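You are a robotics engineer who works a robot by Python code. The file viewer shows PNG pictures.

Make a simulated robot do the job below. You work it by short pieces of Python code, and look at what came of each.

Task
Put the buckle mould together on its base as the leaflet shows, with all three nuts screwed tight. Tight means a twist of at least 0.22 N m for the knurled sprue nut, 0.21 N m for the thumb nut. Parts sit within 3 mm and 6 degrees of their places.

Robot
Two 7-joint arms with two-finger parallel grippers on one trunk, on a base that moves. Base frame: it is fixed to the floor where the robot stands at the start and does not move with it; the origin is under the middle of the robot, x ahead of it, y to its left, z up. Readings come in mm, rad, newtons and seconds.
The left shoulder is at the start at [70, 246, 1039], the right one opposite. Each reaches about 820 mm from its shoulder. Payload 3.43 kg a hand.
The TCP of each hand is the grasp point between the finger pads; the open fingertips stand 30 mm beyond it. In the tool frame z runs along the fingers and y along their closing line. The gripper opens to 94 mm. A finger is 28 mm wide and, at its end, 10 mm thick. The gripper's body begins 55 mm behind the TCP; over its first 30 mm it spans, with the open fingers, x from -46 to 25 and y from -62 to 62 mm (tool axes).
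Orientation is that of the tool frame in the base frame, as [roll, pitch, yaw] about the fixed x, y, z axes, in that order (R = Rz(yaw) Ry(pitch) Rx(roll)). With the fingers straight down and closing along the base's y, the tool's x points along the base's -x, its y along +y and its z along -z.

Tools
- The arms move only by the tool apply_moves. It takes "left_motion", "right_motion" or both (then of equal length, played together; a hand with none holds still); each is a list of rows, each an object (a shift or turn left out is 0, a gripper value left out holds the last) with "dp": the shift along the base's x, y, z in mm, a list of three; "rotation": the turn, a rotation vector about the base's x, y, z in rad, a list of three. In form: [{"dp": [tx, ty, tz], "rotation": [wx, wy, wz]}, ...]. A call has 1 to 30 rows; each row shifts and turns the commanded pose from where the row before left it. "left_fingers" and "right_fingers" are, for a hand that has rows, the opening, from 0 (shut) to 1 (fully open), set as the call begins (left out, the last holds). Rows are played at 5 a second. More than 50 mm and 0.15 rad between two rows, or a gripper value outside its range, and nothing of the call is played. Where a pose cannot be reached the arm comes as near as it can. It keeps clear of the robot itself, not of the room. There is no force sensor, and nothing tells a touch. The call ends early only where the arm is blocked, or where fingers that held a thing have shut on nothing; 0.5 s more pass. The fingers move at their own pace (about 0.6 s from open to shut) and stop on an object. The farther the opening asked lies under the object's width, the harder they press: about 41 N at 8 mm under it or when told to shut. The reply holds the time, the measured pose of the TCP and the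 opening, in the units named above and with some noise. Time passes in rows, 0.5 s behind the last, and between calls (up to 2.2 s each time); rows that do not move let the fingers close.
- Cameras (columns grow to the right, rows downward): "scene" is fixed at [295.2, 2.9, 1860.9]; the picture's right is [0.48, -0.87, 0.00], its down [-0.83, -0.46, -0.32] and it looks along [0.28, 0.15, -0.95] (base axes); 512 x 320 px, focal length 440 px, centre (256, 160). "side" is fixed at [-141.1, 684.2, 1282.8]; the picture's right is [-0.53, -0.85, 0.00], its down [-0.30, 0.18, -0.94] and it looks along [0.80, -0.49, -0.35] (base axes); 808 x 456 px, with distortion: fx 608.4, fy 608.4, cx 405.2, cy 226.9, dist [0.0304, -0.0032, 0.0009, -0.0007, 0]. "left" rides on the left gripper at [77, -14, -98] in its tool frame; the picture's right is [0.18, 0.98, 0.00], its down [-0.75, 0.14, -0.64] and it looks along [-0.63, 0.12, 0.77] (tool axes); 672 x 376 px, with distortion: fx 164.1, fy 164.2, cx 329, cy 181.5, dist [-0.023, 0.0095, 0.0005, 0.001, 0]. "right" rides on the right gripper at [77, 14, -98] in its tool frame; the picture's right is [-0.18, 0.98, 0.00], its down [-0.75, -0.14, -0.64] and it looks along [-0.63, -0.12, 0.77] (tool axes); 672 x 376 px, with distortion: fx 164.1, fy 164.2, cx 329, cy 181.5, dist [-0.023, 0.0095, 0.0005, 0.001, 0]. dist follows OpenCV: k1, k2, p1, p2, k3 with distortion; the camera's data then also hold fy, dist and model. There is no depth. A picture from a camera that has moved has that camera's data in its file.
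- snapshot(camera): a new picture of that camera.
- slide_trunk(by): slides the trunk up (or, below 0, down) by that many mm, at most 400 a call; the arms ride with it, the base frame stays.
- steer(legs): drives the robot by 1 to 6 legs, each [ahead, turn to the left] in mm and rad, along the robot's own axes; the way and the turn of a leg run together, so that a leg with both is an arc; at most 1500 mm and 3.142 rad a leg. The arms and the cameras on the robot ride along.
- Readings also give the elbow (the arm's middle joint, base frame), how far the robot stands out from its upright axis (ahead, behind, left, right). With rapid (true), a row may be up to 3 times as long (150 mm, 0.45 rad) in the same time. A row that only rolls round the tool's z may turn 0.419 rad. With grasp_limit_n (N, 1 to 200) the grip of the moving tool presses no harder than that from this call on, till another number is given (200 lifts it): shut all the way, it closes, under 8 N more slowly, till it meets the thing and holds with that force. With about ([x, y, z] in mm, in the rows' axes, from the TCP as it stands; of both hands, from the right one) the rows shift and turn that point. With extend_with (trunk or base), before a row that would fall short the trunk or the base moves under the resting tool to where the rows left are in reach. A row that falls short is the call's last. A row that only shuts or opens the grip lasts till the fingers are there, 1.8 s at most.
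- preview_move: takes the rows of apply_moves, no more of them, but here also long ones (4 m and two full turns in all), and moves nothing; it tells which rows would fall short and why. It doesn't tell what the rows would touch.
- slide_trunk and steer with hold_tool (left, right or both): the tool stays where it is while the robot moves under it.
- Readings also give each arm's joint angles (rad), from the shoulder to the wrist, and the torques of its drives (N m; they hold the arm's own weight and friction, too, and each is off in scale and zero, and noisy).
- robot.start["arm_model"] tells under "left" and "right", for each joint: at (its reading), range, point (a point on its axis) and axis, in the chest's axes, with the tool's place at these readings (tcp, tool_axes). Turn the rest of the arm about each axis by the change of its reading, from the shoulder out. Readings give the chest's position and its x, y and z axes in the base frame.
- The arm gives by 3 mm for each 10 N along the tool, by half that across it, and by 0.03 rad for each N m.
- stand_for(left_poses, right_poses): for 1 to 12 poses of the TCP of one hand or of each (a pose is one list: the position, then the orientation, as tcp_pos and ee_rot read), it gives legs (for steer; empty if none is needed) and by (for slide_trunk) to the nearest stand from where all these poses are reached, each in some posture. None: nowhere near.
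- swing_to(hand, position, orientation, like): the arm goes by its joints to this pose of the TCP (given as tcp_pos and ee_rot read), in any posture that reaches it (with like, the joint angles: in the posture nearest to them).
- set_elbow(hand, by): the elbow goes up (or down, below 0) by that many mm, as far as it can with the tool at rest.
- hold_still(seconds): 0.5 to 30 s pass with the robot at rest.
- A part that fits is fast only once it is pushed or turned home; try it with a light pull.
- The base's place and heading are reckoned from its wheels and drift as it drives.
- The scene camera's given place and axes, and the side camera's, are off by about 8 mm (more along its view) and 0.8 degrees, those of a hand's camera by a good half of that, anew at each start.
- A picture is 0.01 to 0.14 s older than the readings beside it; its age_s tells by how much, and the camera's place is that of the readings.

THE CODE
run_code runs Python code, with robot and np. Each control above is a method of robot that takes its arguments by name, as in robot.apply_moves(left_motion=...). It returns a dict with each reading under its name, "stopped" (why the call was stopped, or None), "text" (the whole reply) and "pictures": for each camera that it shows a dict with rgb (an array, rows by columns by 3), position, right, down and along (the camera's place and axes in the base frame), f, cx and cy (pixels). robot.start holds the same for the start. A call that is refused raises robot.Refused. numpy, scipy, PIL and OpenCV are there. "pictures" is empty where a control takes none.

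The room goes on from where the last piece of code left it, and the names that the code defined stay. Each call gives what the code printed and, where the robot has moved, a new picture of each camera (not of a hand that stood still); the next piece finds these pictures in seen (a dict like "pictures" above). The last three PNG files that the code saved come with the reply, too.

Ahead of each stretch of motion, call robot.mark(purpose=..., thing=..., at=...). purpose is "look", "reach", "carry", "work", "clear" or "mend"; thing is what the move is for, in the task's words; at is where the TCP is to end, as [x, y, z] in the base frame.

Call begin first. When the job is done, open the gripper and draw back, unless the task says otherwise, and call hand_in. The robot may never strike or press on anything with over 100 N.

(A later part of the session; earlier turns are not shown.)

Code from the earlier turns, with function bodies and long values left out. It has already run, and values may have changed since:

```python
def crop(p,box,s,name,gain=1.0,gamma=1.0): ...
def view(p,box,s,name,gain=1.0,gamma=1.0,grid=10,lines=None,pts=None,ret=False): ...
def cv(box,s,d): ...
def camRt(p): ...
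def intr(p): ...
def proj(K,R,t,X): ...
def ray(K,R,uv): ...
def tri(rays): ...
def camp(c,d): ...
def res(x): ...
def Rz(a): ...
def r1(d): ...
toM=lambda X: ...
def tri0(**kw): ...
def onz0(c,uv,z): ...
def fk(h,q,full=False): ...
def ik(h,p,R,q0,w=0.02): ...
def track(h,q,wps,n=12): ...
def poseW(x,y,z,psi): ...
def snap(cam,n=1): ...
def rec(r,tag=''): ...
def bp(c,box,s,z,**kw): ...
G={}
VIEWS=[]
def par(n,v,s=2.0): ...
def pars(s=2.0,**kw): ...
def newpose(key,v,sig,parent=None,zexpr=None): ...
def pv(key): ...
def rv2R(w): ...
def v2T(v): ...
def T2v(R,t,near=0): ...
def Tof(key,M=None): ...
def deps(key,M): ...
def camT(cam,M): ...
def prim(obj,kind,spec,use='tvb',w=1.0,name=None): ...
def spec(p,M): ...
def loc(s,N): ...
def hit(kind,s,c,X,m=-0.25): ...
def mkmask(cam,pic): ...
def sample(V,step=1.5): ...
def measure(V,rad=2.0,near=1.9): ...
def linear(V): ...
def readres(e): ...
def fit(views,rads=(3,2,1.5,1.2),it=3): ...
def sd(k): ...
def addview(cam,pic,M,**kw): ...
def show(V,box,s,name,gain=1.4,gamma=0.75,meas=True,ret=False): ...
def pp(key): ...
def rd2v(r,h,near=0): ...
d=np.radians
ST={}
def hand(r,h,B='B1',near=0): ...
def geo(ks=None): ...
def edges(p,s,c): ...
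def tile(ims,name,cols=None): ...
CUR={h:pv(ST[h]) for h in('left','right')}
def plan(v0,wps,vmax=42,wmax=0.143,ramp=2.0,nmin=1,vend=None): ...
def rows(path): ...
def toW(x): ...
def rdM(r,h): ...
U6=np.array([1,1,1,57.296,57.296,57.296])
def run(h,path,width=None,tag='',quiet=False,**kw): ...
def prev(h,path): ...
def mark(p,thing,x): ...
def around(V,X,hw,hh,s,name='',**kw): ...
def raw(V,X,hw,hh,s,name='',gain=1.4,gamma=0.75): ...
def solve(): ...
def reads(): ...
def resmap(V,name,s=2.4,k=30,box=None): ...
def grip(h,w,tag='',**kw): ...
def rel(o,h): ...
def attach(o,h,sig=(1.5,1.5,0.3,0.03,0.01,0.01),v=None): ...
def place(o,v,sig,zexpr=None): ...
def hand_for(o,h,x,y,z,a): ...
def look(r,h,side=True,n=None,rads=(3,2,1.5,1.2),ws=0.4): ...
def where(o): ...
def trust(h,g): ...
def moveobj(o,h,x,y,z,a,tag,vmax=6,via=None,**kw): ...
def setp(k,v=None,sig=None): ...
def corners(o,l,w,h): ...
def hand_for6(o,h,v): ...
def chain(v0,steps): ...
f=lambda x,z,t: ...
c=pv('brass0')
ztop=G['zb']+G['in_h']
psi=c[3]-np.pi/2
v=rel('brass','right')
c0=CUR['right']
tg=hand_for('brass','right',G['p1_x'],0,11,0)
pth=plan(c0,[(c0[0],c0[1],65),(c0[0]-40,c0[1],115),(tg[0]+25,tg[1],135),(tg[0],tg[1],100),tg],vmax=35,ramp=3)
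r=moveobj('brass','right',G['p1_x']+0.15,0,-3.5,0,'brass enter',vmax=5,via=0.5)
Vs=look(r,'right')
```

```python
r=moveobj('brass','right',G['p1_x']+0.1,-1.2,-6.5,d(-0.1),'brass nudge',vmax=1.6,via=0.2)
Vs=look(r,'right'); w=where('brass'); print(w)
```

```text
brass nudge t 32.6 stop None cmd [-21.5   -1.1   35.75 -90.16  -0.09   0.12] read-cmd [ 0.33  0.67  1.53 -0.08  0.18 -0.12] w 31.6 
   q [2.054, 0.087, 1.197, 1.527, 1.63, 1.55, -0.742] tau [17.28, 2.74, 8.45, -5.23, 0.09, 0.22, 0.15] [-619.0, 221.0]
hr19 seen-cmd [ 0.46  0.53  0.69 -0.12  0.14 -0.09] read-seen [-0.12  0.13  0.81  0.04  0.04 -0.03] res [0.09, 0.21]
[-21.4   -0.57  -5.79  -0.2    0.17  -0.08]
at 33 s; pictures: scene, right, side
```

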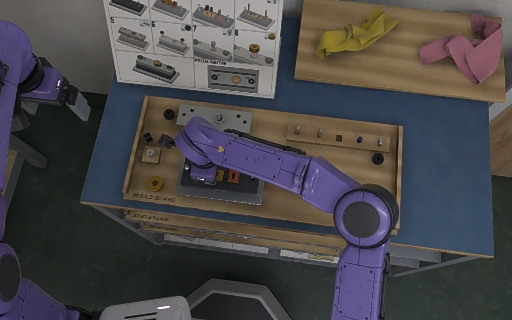

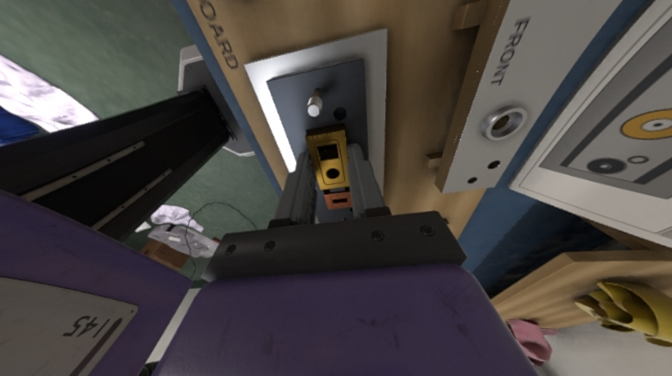

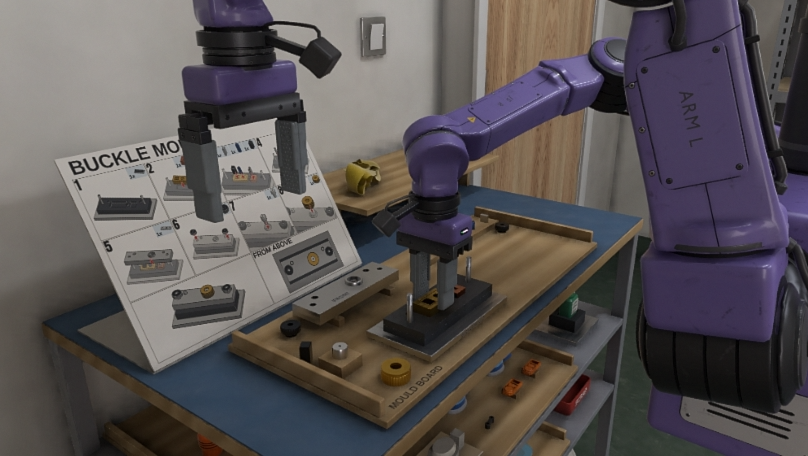

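```python
trust('right',0.8)
r=moveobj('brass','right',G['p1_x'],0,-12,0,'brass home',vmax=3)
Vs=look(r,'right'); w=where('brass'); print(w)
if w[2]<-9.3:
    mark('clear','brass insert',CUR['right'])
    r=run('right',[CUR['right'],CUR['right']+[0,0,2,0,0,0]],42,'brass open')
    place('brass',[w[0],w[1],-10,d(w[3]),0,0],[0.4,0.4,0.5,0.01,0,0])
    Vs=look(r,'right'); pp(ST['brass']); pp(ST['copper'])
fit(VIEWS,(1.2,)); geo()
for o in('blue','blade','black','dw1','dw2'): pp(ST[o])
```

```text
brass home t 33.7 stop None cmd [-21.57   0.13  30.23 -90.08  -0.12   0.11] read-cmd [ 0.67 -0.45  1.82 -0.28  0.22  0.01] w 31.6 
   q [2.046, 0.082, 1.194, 1.524, 1.627, 1.541, -0.735] tau [16.13, 2.44, 7.76, -5.22, 0.06, 0.09, 0.04] [-619.0, 221.0]
hr20 seen-cmd [ 0.47 -0.42  1.78 -0.26  0.22 -0.03] read-seen [ 0.19 -0.03  0.02 -0.02  0.    0.04] res [0.09, 0.21]
[-21.5   -0.26 -10.23  -0.25   0.26  -0.02]
brass open t 34.5 stop None cmd [-21.57   0.13  32.23 -90.08  -0.12   0.11] read-cmd [-1.1  -0.3  -0.4   0.17 -0.2  -0.11] w 41.7 
   q [2.042, 0.079, 1.194, 1.515, 1.63, 1.55, -0.752] tau [17.54, 3.07, 8.47, -5.26, 0.08, 0.02, 0.01] [-619.0, 221.0]
hr21 seen-cmd [-0.44 -0.9  -0.21  0.23 -0.29 -0.13] read-seen [-0.61  0.56 -0.19 -0.05  0.09  0.02] res [0.09, 0.14]
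brassW8 [-21.61  -0.27 -10.13  -0.11   0.     0.  ] +- [0.16 0.08 0.2  0.21 0.   0.  ]
copperW5 [31.44  0.28 -9.94 -0.04  0.    0.  ] +- [0.17 0.06 0.17 0.35 0.   0.  ]
zb -32.36(0.06), bo_x 100.21(0.10), bo_y 59.60(0.06), bo_l 657.47(0.36), bo_w 278.92(0.18), bo_t 9.01(2.00), ra_h 21.43(0.09), ra_t 9.45(0.05), ra_w 258.20(0.22), rk_x 272.37(0.16), rk_y 139.82(0.10), rk_l 254.48(0.21), rk_w 39.87(0.07), rk_h 12.22(0.06), rs_x 275.04(0.17), rs_l 15.13(0.13), rs_w 17.77(0.11), bk_l 39.70(0.13), bk_h 18.06(0.19), bk_x -179.81(0.15), bk_y 34.96(0.12), ba_l 207.54(0.17), ba_w 108.86(0.10), dk_h 20.11(0.09), dk_l 183.58(0.14), dk_w 69.83(0.06), p1_x -22.00(0.04), p1_l 59.48(0.08), p_w 33.51(0.06), p2_x 30.96(0.07), p2_l 25.27(0.13), p2_w 33.14(0.11), dh_x 58.86(0.05), dh_y 13.92(0.03), dh_d 10.88(0.05), st_x 76.92(0.06), st_d 7.49(0.07), st_h 41.50(2.00), rn_x 12.95(0.12), rn_l 7.59(0.19), rn_w 15.35(0.22), rn_h 7.67(0.13), pk_d 10.00(2.00), tp_l 183.83(0.14), tp_w 55.99(0.06), tp_h 17.85(0.05), tp_z 12.34(0.07), ts_d 9.22(0.07), td_d 10.67(0.06), bs_x 12.60(2.00), bs_d 22.00(2.00), bs_h 6.00(2.00), bs_i 14.00(2.00), br_l 57.78(0.13), br_w 31.63(0.07), in_h 18.03(0.09), sq_x -11.85(0.08), sq_l 14.59(0.11), sq_w 16.56(0.11), ro_x 11.05(0.10), ro_d 12.73(0.13), cp_l 23.81(0.09), cp_w 31.67(0.07), sl_l 6.97(0.11), sl_w 16.71(0.20), sl_x 0.00(0.00), sl_y 0.00(0.00), k_l 13.58(0.22), k_w 15.78(0.34), co_h 27.26(0.10), bl_d 11.81(0.07), bd_l 4.88(0.09), bd_w 16.33(0.34), dw_d 9.93(0.07), dw_h 43.40(0.10), tn_d 27.83(0.12), tn_h 15.95(0.15), tn_z 7.32(0.29), tn_d2 17.11(1.15), tn_i 8.74(0.11), bu_d 18.48(0.20), bu_h 14.49(0.23), bu_i 4.24(0.31), sn_d 36.21(0.14), sn_h 17.86(0.14), sn_i 14.57(0.16), f_w 27.95(0.11), f_t 10.51(0.05), f_z -4.17(1.93), f_w2 27.77(0.16), f_t2 14.92(0.06),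 f_tip -30.09(0.21)
blue0 [324.89 139.99   0.     0.     0.     0.  ] +- [0.2  0.16 0.   0.   0.   0.  ]
blade0 [374.22 140.19   0.     0.17   0.     0.  ] +- [0.22 0.23 0.   0.51 0.   0.  ]
black0 [-197.36   79.06    0.    -55.57    0.      0.  ] +- [0.19 0.17 0.   1.08 0.   0.  ]
dw10 [170. 140.   0.   0.   0.   0.] +- [0.14 0.13 0.   0.   0.   0.  ]
dw20 [224.99 140.04   0.     0.     0.     0.  ] +- [0.16 0.14 0.   0.   0.   0.  ]
at 35 s; pictures: scene, right, side
```

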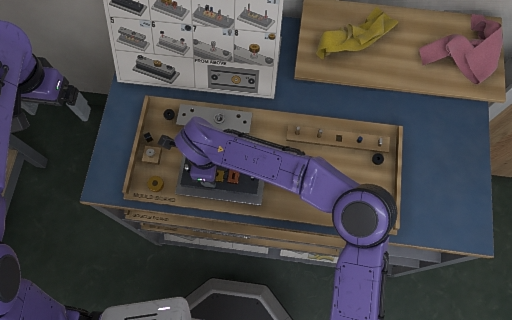

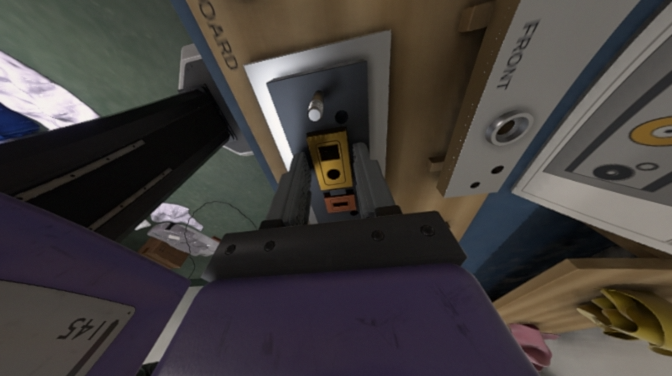

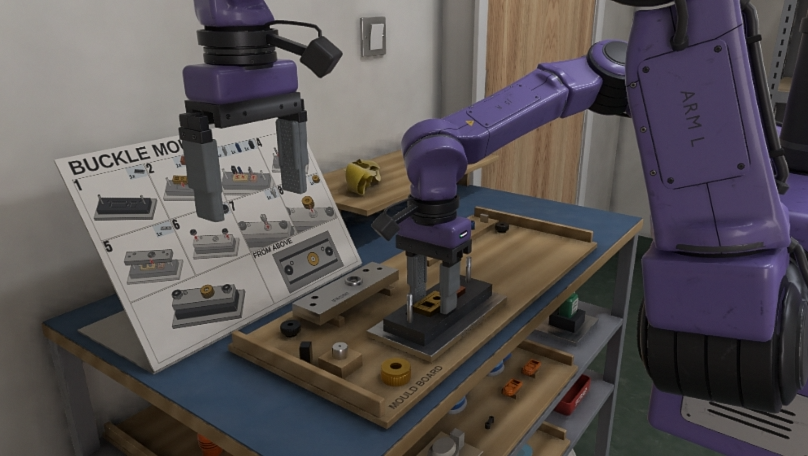

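```python
trust('right',0.5); c0=CUR['right']
c=pv('blade0'); ztop=G['zb']+G['co_h']
tg=np.array([374.6,140.0,ztop+30-7,-np.pi,0,0])
pth=plan(c0,[(c0[0],c0[1],85),(c0[0]+20,c0[1]+8,115),(tg[0]-40,tg[1]-12,115),(tg[0],tg[1],75),tg],vmax=38,ramp=3)
print(np.round(pth[:,:4]*U6[:4]).T)
prev('right',pth)
```

```text
[[ -22.  -22.  -21.  -10.   20.   55.   90.  125.  160.  195.  230.  266.  300.  334.  363.  373.  375.  375.]
 [  -0.   -0.    0.    4.   15.   28.   40.   53.   66.   78.   91.  103.  115.  127.  136.  139.  140.  140.]
 [  32.   38.   57.   86.  102.  108.  111.  112.  113.  112.  111.  108.  103.   93.   72.   43.   24.   18.]
 [ -90.  -91.  -94. -100. -106. -112. -119. -125. -132. -138. -145. -151. -157. -164. -170. -176. -179. -180.]]
every row is in reach
at 35 s; pictures: scene, side
```

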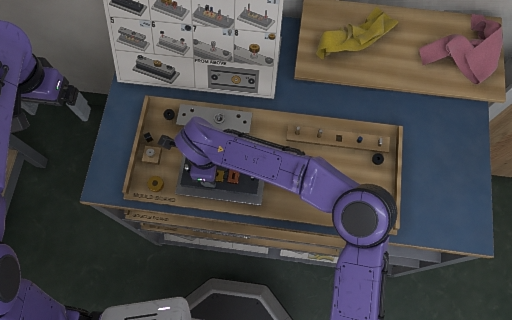

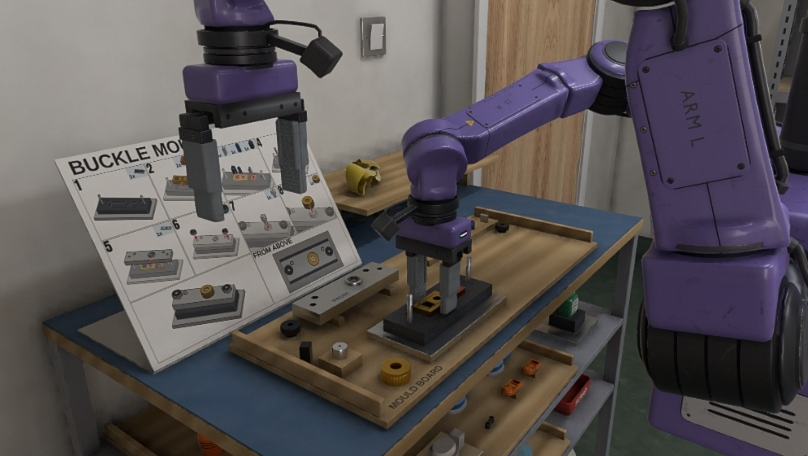

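```python
pth=plan(c0,[(c0[0],c0[1],85),(c0[0]+20,c0[1]+8,115),(tg[0]-20,tg[1]-6,115),(tg[0],tg[1],80),tg],vmax=36,ramp=3)
mark('reach','blade core',tg)
r=run('right',pth,None,'blade reach')
Vs=look(r,'right'); print(rel('blade','right')*U6); geo('bd_l bd_w co_h'); pp('blade0')
tile([around(Vs['right'],[375,140,-10],40,40,9),raw(Vs['right'],[375,140,-10],40,40,9)],'b.png')
```

```text
blade reach t 38.6 stop None cmd [ 374.6  140.    17.9 -180.     0.     0. ] read-cmd [ 0.89 -0.28 -2.48  0.26  0.06 -0.15] w 41.7 
   q [2.087, 0.761, 0.845, 1.325, 1.545, 1.6, -0.101] tau [18.18, -2.04, 8.21, -4.22, -0.06, -0.05, 0.1] [-619.0, 221.0]
hr22 seen-cmd [ 0.56 -0.15 -1.7   0.18  0.01 -0.16] read-seen [ 0.32 -0.13 -0.72  0.08  0.04  0.01] res [0.15, 0.11]
[  1.03  -0.29 -48.53 179.94   0.01  -0.16]
bd_l 4.89(0.09), bd_w 16.28(0.31), co_h 27.27(0.09)
blade0 [374.26 140.15   0.     0.12   0.     0.  ] +- [0.21 0.21 0.   0.5  0.   0.  ]
at 39 s; pictures: scene, right, side, b.png
```

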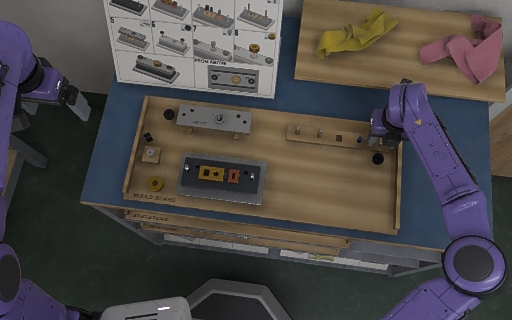

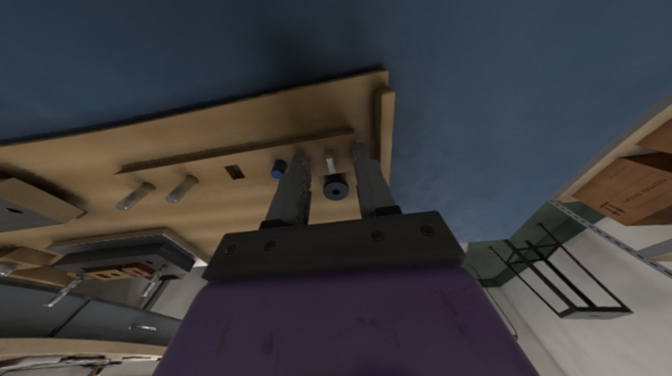

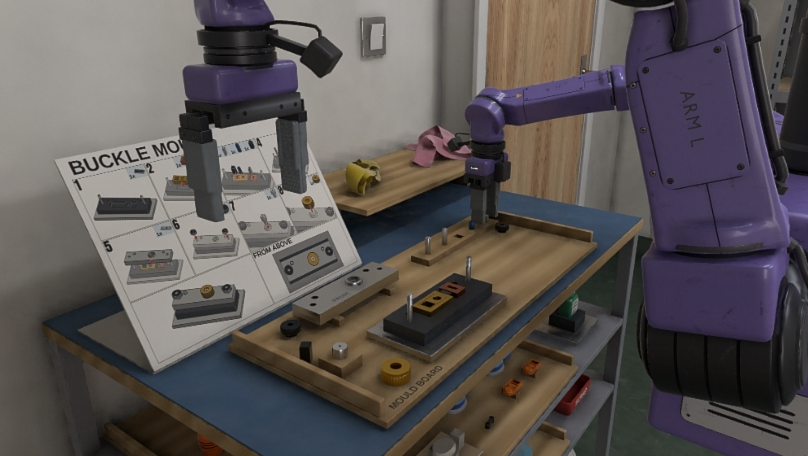

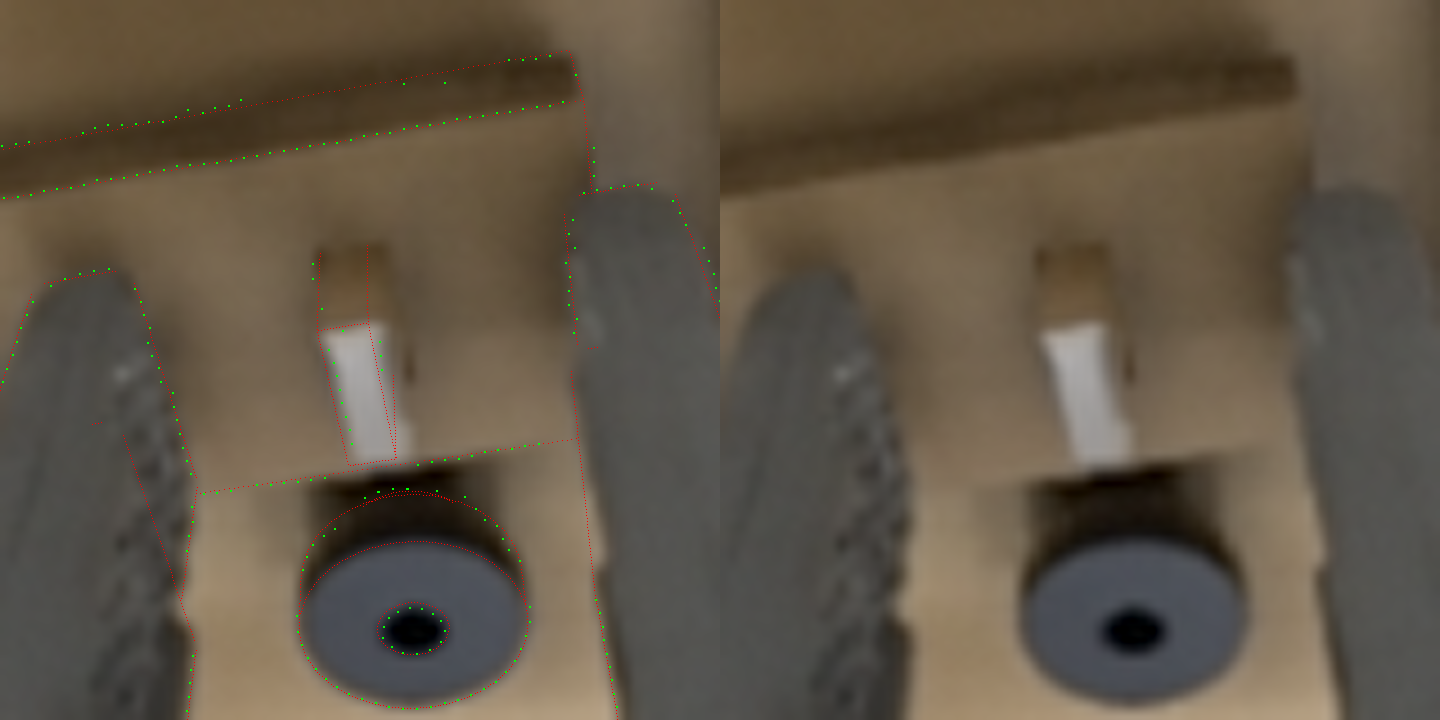

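```python
par('bd_l',6,0.2); setp('blade0',[375,140,0,0,0,0],[0.3,0.3,0,0.005,0,0]); fit(VIEWS,(1.2,))
trust('right',0.5)
v=CUR['right']+[0,0,0.8,0,0,0]
r=run('right',[CUR['right'],v,v],0,'blade grip',grasp_limit_n=25)
place('blade',pv('blade0'),[0.7,0.3,0.1,0.01,0.003,0.01],'zb')
Vs=look(r,'right',rads=(2,1.5,1.2)); v=rel('blade','right'); print(v*U6)
tile([around(Vs['right'],[375,140,-10],40,40,9),raw(Vs['right'],[375,140,-10],40,40,9)],'b.png')
```

```text
blade grip t 40.6 stop None cmd [ 374.89  139.92   17.84 -179.91    0.01   -0.08] read-cmd [-0.23 -0.12  0.14  0.17  0.05 -0.01] w 5.0 
   q [2.089, 0.759, 0.845, 1.321, 1.546, 1.606, -0.106] tau [17.92, -2.35, 8.37, -4.73, 0.02, 0.03, 0.01] [-619.0, 221.0]
hr23 seen-cmd [ 0.47  0.1   0.47  0.06  0.   -0.07] read-seen [-0.69 -0.24 -0.3   0.1   0.05  0.06] res [0.14, 0.12]
[  -0.28    0.04  -50.62 -179.97    0.02   -0.45]
at 41 s; pictures: scene, right, side, b.png
```

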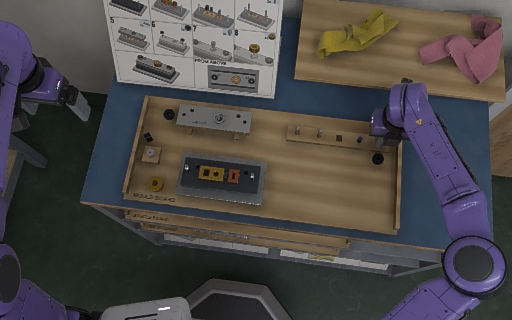

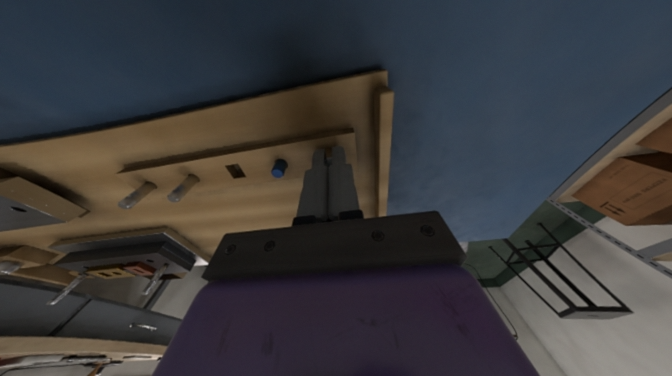

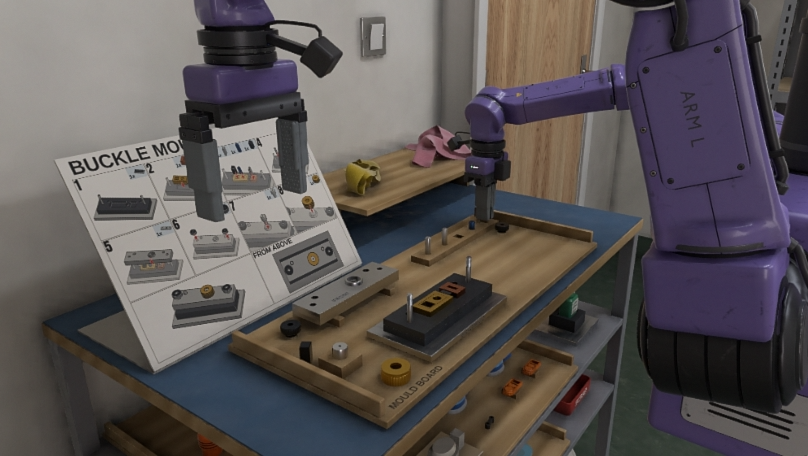

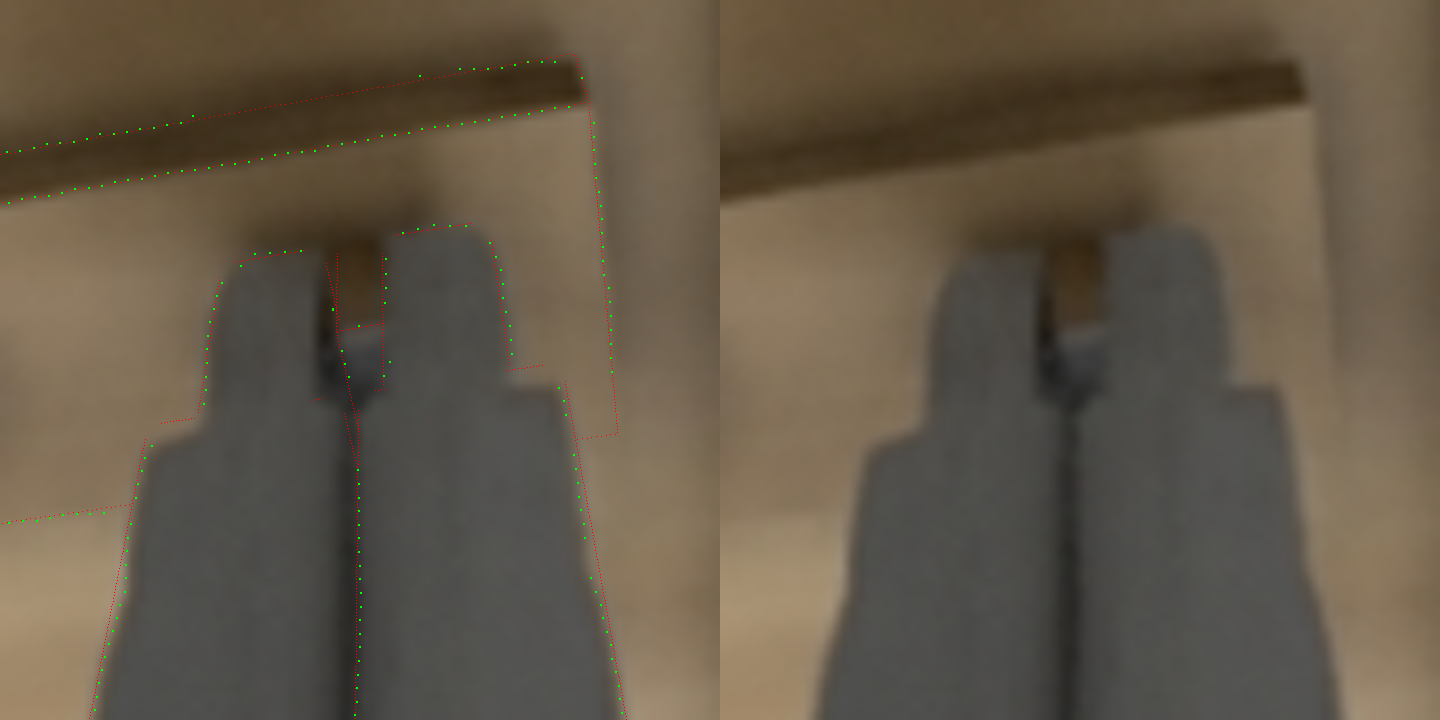

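```python
par('bd_l',5.2,0.2)
v[0]=0; v[3]=np.pi; v[5]=0
attach('blade','right',(0.15,0.4,0.2,0.003,0.01,0.003),v)
trust('right',0.4); c0=CUR['right']; cp=pv(ST['copper'])
tg=hand_for('blade','right',cp[0],cp[1],11.5,cp[3])
mark('carry','blade core',hand_for('blade','right',cp[0],cp[1],-10,cp[3]))
pth=plan(c0,[(c0[0],c0[1],75),(c0[0]-15,c0[1]-6,125),(tg[0]+15,tg[1]+6,150),(tg[0],tg[1],110),tg],vmax=35,ramp=3)
print(np.round(pth[:,:4]*U6[:4]).T)
r=run('right',pth,None,'blade carry')
Vs=look(r,'right'); print(where('blade')); pp(ST['blade']); pp(ST['copper']); geo('sl_l sl_w bd_l bd_w')
tile([around(Vs['right'],[31,0,15],35,35,10),around(Vs['side'],[31,0,20],25,25,14)],'b.png')
```

```text
[[ 375.  375.  374.  370.  351.  323.  292.  260.  228.  196.  164.  131.   99.   68.   41.   33.   32.   32.]
 [ 140.  140.  140.  138.  130.  119.  106.   93.   80.   67.   54.   41.   28.   15.    4.    1.    0.    0.]
 [  18.   24.   41.   70.   98.  113.  122.  128.  132.  135.  137.  138.  136.  131.  113.   85.   68.   62.]
 [-180. -180. -180. -180. -180. -180. -180. -180. -180. -180. -180. -180. -180. -180. -180. -180. -180. -180.]]
blade carry t 44.6 stop None cmd [  31.61    0.33   62.12 -180.17    0.02   -0.  ] read-cmd [ 2.71  0.01 -0.71 -0.21  0.15  0.15] w 5.0 
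   q [2.159, 0.248, 1.154, 1.665, 1.676, 1.552, 0.771] tau [16.37, 2.08, 8.16, -6.06, -0.04, -0.03, 0.13] [-619.0, 221.0]
hr24 seen-cmd [ 1.91 -0.36  0.23 -0.2   0.13 -0.03] read-seen [ 0.74  0.36 -0.9  -0.02  0.03  0.18] res [0.15, 0.14]
[33.64  0.09 11.72 -0.38  0.14  0.03]
bladeH10 [ -0.09   0.   -50.64 179.99   0.01  -0.06] +- [0.13 0.3  0.2  0.17 0.53 0.17]
copperW5 [ 31.62   0.31 -10.06  -0.2    0.     0.  ] +- [0.09 0.05 0.11 0.3  0.   0.  ]
sl_l 7.01(0.11), sl_w 16.76(0.20), bd_l 5.98(0.08), bd_w 16.04(0.23)
at 45 s; pictures: scene, right, side, b.png
```

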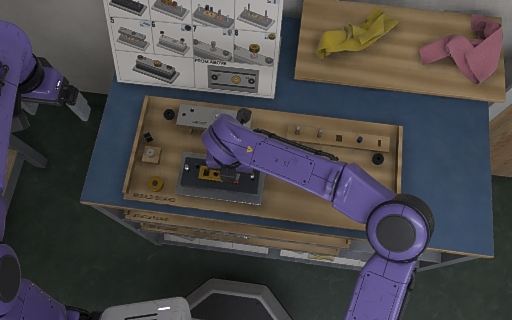

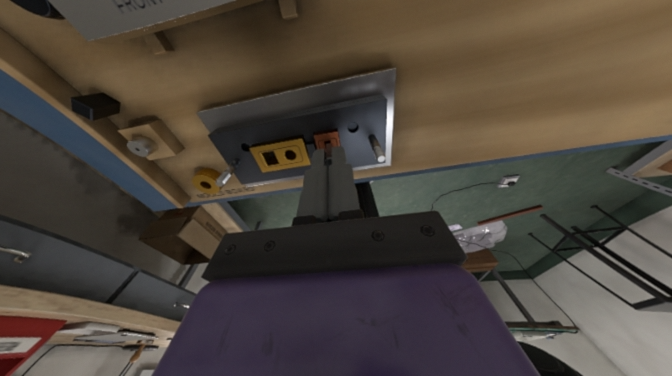

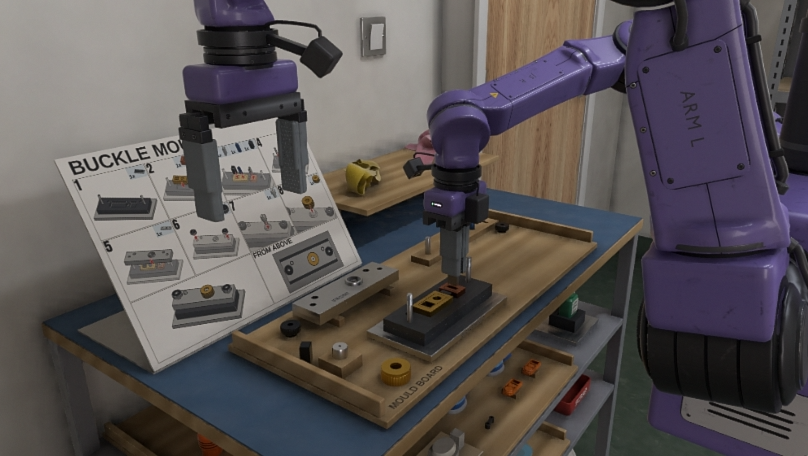

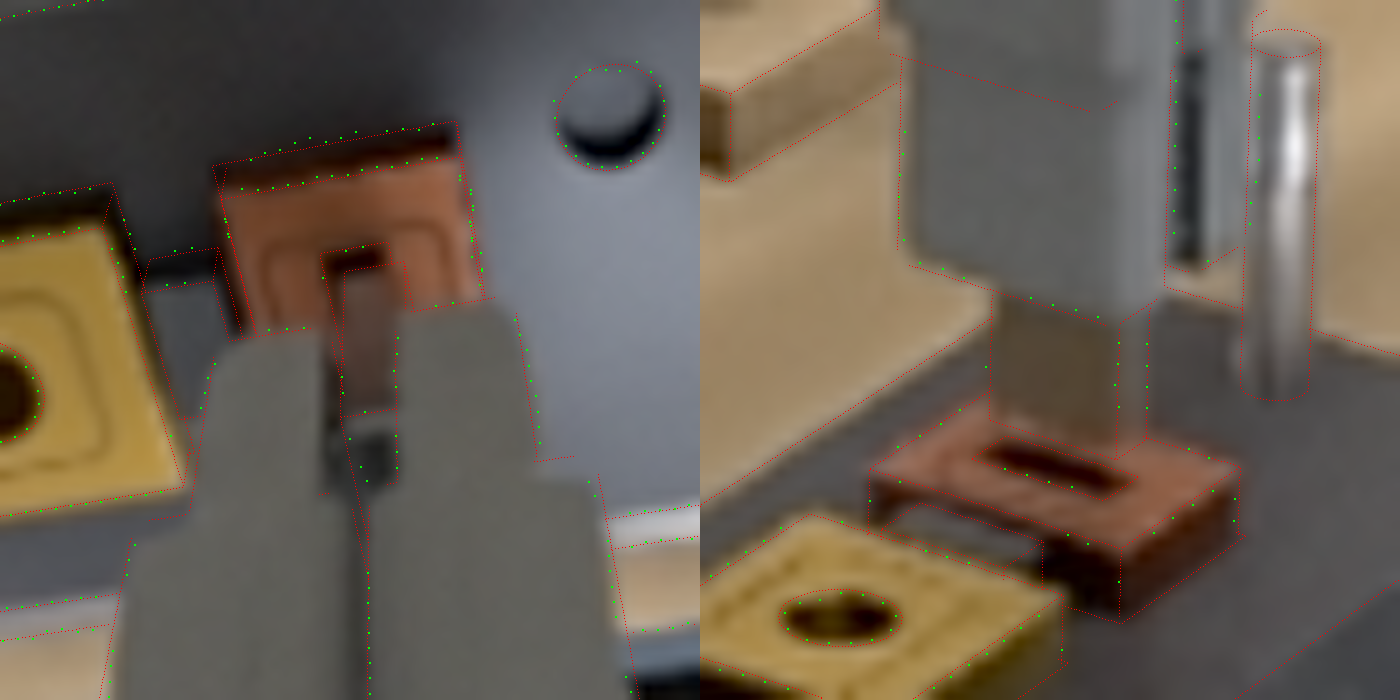

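```python
trust('right',0.75); cp=pv(ST['copper'])
def enter(o,h,x,y,ztop,a,tag,depth=3.8):
    f=lambda z:hand_for(o,h,x,y,z,a)
    return run(h,chain(CUR[h],[(f(ztop+2.2),1),(f(ztop-depth),3)]),None,tag)
r=enter('blade','right',cp[0],cp[1],8,cp[3],'blade enter')
Vs=look(r,'right'); print(where('blade')); pp(ST['blade'])
tile([around(Vs['right'],[31,0,15],35,35,10),around(Vs['side'],[31,0,20],25,25,14)],'b.png')
```

```text
blade enter t 45.8 stop None cmd [  31.48    0.3    54.84 -180.19    0.01   -0.06] read-cmd [-0.84 -0.71  1.31 -0.2   0.16  0.2 ] w 5.0 
   q [2.147, 0.241, 1.15, 1.663, 1.67, 1.538, 0.782] tau [16.37, 2.78, 8.19, -5.18, -0.08, -0.07, 0.1] [-619.0, 221.0]
hr25 seen-cmd [-0.13  0.19  0.8  -0.18  0.2   0.02] read-seen [-0.68 -0.85  0.49 -0.02 -0.04  0.19] res [0.15, 0.18]
[31.5   0.69  4.98 -0.38  0.21  0.05]
bladeH10 [ -0.11  -0.02 -50.65 179.99   0.    -0.09] +- [0.12 0.27 0.2  0.17 0.51 0.17]
at 46 s; pictures: scene, right, side, b.png
```

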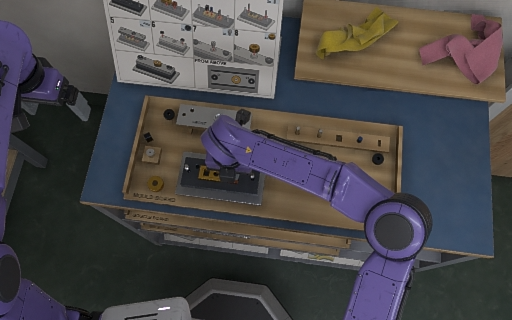

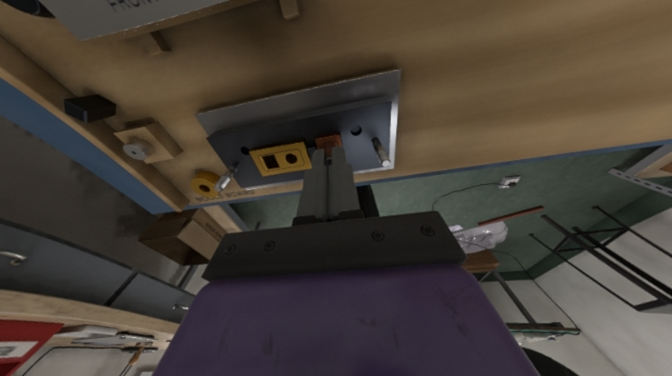

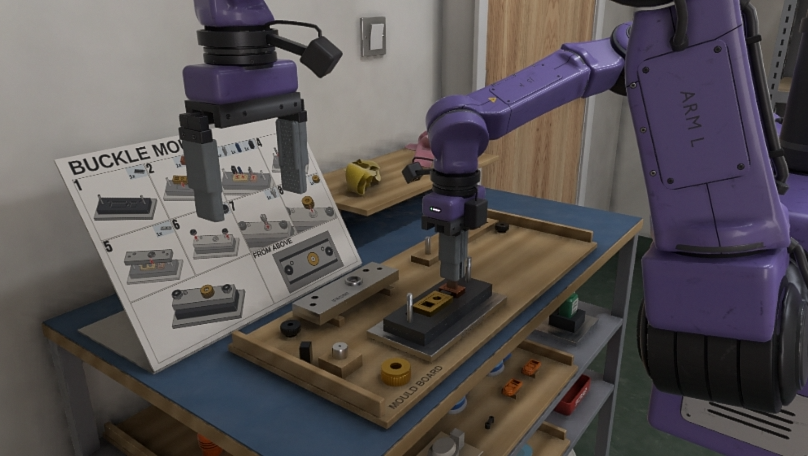

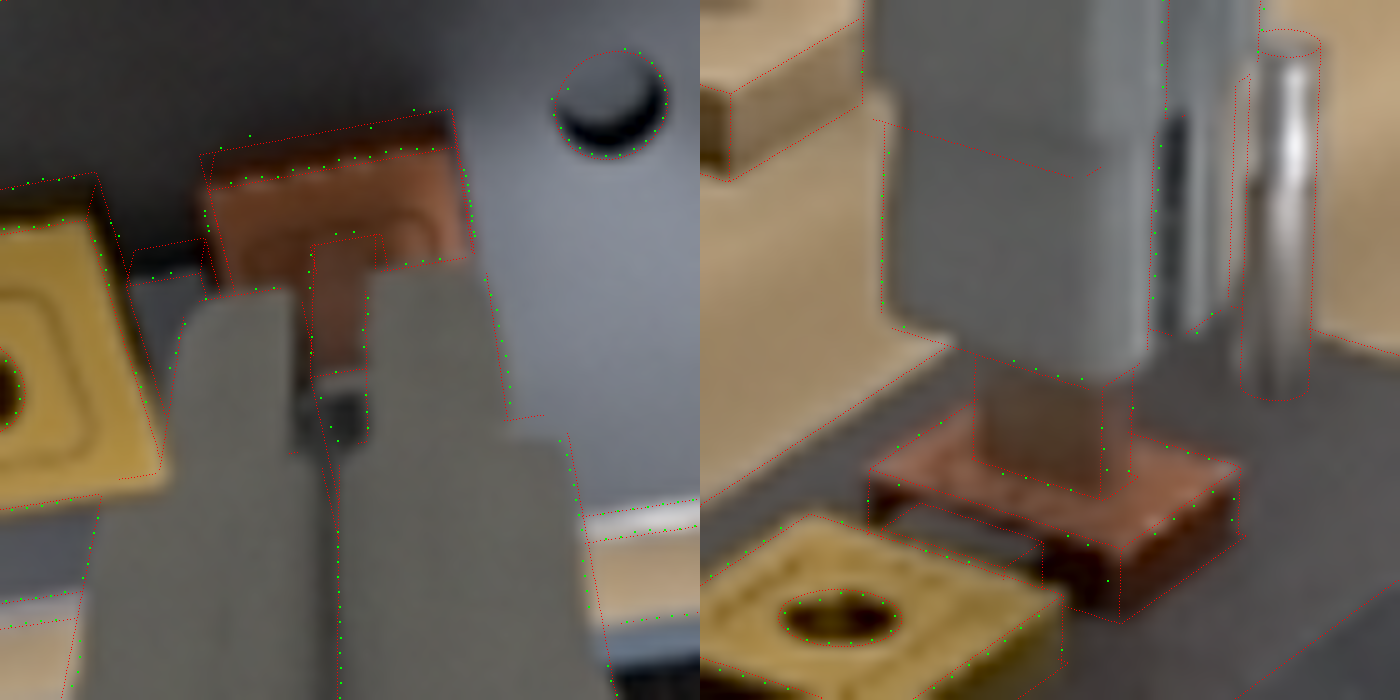

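```python
trust('right',0.5)
r=moveobj('blade','right',cp[0]-0.3,cp[1]-0.1,-11.5,cp[3],'blade home',vmax=4)
attach('blade','right',(0.1,0.3,0.5,0.003,0.02,0.003))
place('copper',pv(ST['copper']),[0.5,0.5,0.1,0.01,0,0])
Vs=look(r,'right'); print(where('blade')); pp(ST['blade']); pp(ST['copper'])
tile([around(Vs['right'],[31,0,15],35,35,10),around(Vs['side'],[31,0,15],25,25,14)],'b.png')
```

```text
blade home t 47.3 stop None cmd [  31.13    0.19   39.15 -180.19    0.     -0.09] read-cmd [-0.52 -0.42  0.47 -0.14  0.4   0.23] w 5.0 
   q [2.121, 0.236, 1.14, 1.677, 1.655, 1.503, 0.813] tau [14.04, 1.48, 6.95, -2.87, 0.38, 0.13, 0.12] [-619.0, 221.0]
hr26 seen-cmd [-0.76 -0.9   0.92 -0.18  0.34  0.09] read-seen [ 0.22  0.45 -0.44  0.03  0.06  0.14] res [0.14, 0.2]
[ 30.51  -0.4  -10.68  -0.38   0.35   0.14]
bladeH11 [ -0.14  -0.01 -50.75 179.99  -0.01  -0.14] +- [0.1  0.29 0.47 0.17 0.88 0.17]
copperW12 [ 32.05   0.45 -10.06  -0.18   0.     0.  ] +- [0.23 0.22 0.1  0.53 0.   0.  ]
at 47 s; pictures: scene, right, side, b.png
```

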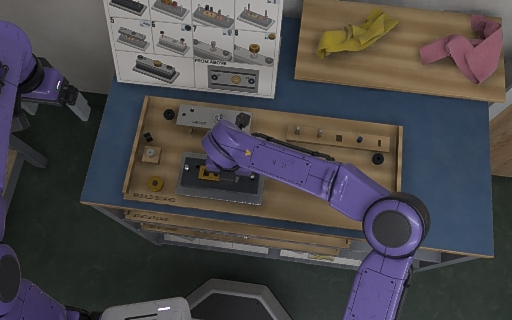

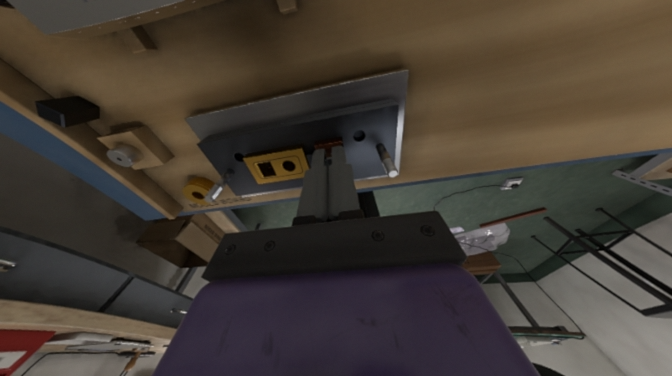

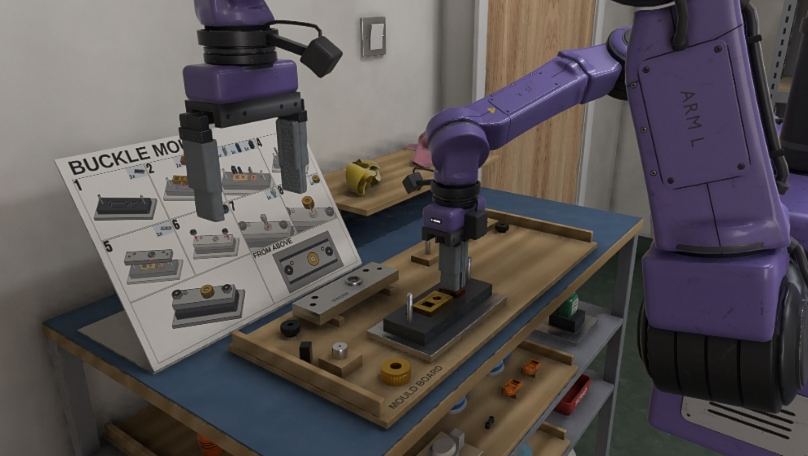

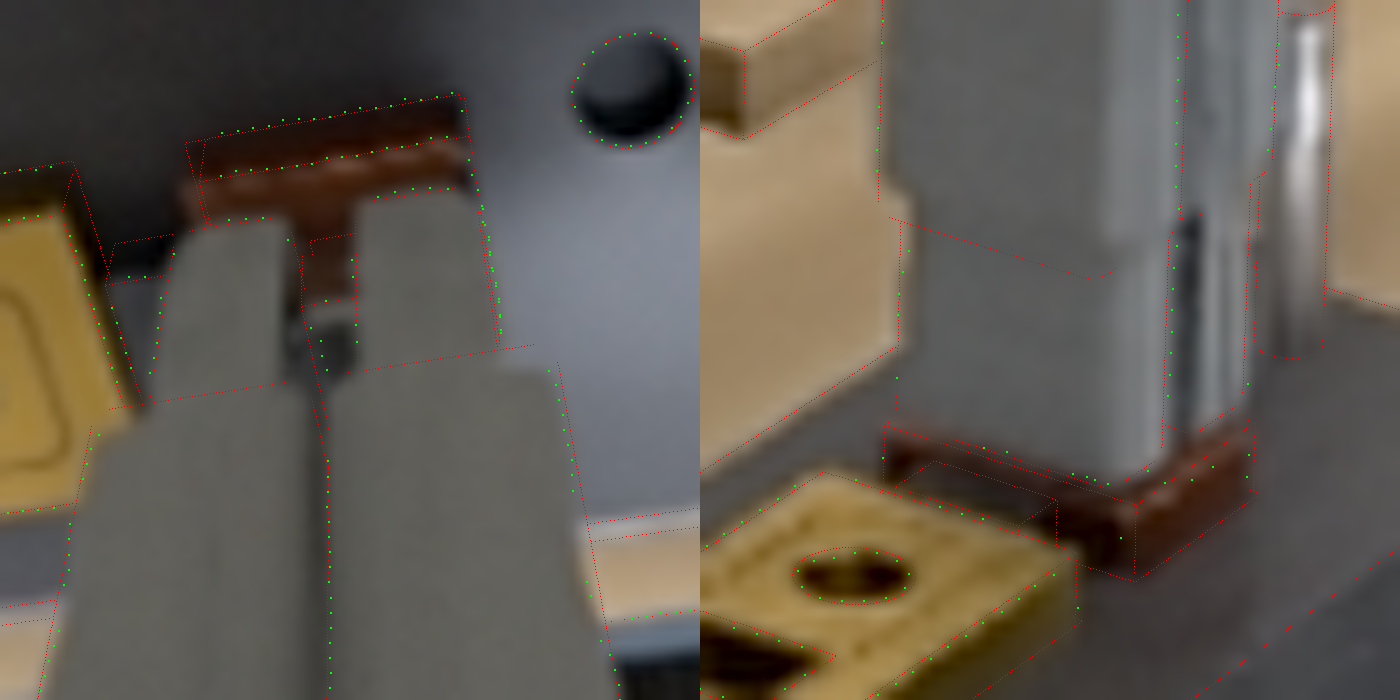

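```python
c0=CUR['right']; trust('right',[0.3,0.3,0,0.3,0.3,0.3]); c0=CUR['right']
ztop=G['zb']+G['co_h']
tg=np.array([325.3,140.0,ztop+30-6.5,-np.pi,0,0])
pth=plan(c0,[(c0[0],c0[1],90),(c0[0]+15,c0[1]+8,115),(tg[0]-20,tg[1]-8,115),(tg[0],tg[1],80),tg],vmax=36,ramp=3)
print(np.round(pth[:,:4]*U6[:4]).T)
mark('clear','blade core',c0)
r=grip('right',26,'blade open')
place('blade',[31,0,-10,0,0,0],[0.7,0.7,1,0.02,0.02,0.02]); place('copper',[31,0,-10,0,0,0],[0.7,0.7,0.2,0.02,0,0])
for V in Vs.values(): V['off']=True
Vs=look(r,'right'); pp(ST['blade']); pp(ST['copper'])
im1=around(Vs['right'],[31,0,15],35,35,10)
mark('reach','blue round core',tg)
r=run('right',pth,None,'blue reach')
Vs=look(r,'right'); print(rel('blue','right')*U6); pp(ST['blade']); pp(ST['brass']); geo('bl_d ro_d ro_x')
tile([im1,around(Vs['right'],[325,140,-10],35,35,10)],'b.png'); around(Vs['side'],[0,0,10],50,35,12,'a.png')
```

```text
[[  31.   31.   32.   39.   64.   93.  123.  154.  184.  214.  244.  274.  302.  320.  325.  325.  325.]
 [  -0.   -0.    0.    4.   16.   30.   45.   59.   74.   88.  102.  117.  130.  138.  140.  140.  140.]
 [  39.   45.   61.   88.  105.  110.  112.  113.  113.  112.  110.  105.   94.   68.   41.   24.   19.]
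 [-180. -180. -180. -180. -180. -180. -180. -180. -180. -180. -180. -180. -180. -180. -180. -180. -180.]]
blade open t 47.9 stop None cmd [  30.91   -0.08   39.15 -180.24    0.1    -0.06] read-cmd [-0.2  -0.43 -0.72 -0.09 -0.16  0.27] w 25.8 
   q [2.115, 0.234, 1.14, 1.672, 1.658, 1.506, 0.806] tau [16.37, 1.74, 7.92, -5.87, -0.06, 0.03, 0.08] [-619.0, 221.0]
hr27 seen-cmd [-0.65 -0.73 -0.91 -0.08 -0.21  0.04] read-seen [ 0.45  0.3   0.18 -0.01  0.05  0.23] res [0.16, 0.22]
bladeW13 [31.04 -0.05 -9.65 -0.    0.02 -0.02] +- [0.43 0.5  0.65 0.93 0.92 0.9 ]
copperW14 [ 30.68   0.09 -10.03  -0.58   0.     0.  ] +- [0.14 0.19 0.19 0.62 0.   0.  ]
blue reach t 51.7 stop None cmd [ 325.3   140.     18.57 -180.      0.      0.  ] read-cmd [-2.18  0.48 -1.85  0.24  0.06 -0.32] w 25.8 
   q [2.073, 0.682, 0.88, 1.356, 1.56, 1.59, 0.01] tau [19.14, -1.67, 8.04, -5.11, 0.02, -0.03, 0.08] [-619.0, 221.0]
hr28 seen-cmd [-1.73 -0.57 -1.11  0.11 -0.08 -0.28] read-seen [-0.42  0.96 -0.68  0.11  0.13 -0.04] res [0.15, 0.12]
[ -1.02  -0.5  -49.68 179.89  -0.08  -0.28]
bladeW13 [ 30.95  -0.28 -10.15  -0.04   0.13  -0.04] +- [0.42 0.39 0.37 0.91 0.89 0.89]
brassW8 [-21.6   -0.26 -10.1   -0.08   0.     0.  ] +- [0.06 0.05 0.09 0.14 0.   0.  ]
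bl_d 11.77(0.06), ro_d 12.70(0.11), ro_x 11.03(0.08)
at 52 s; pictures: scene, right, side, b.png, a.png
```

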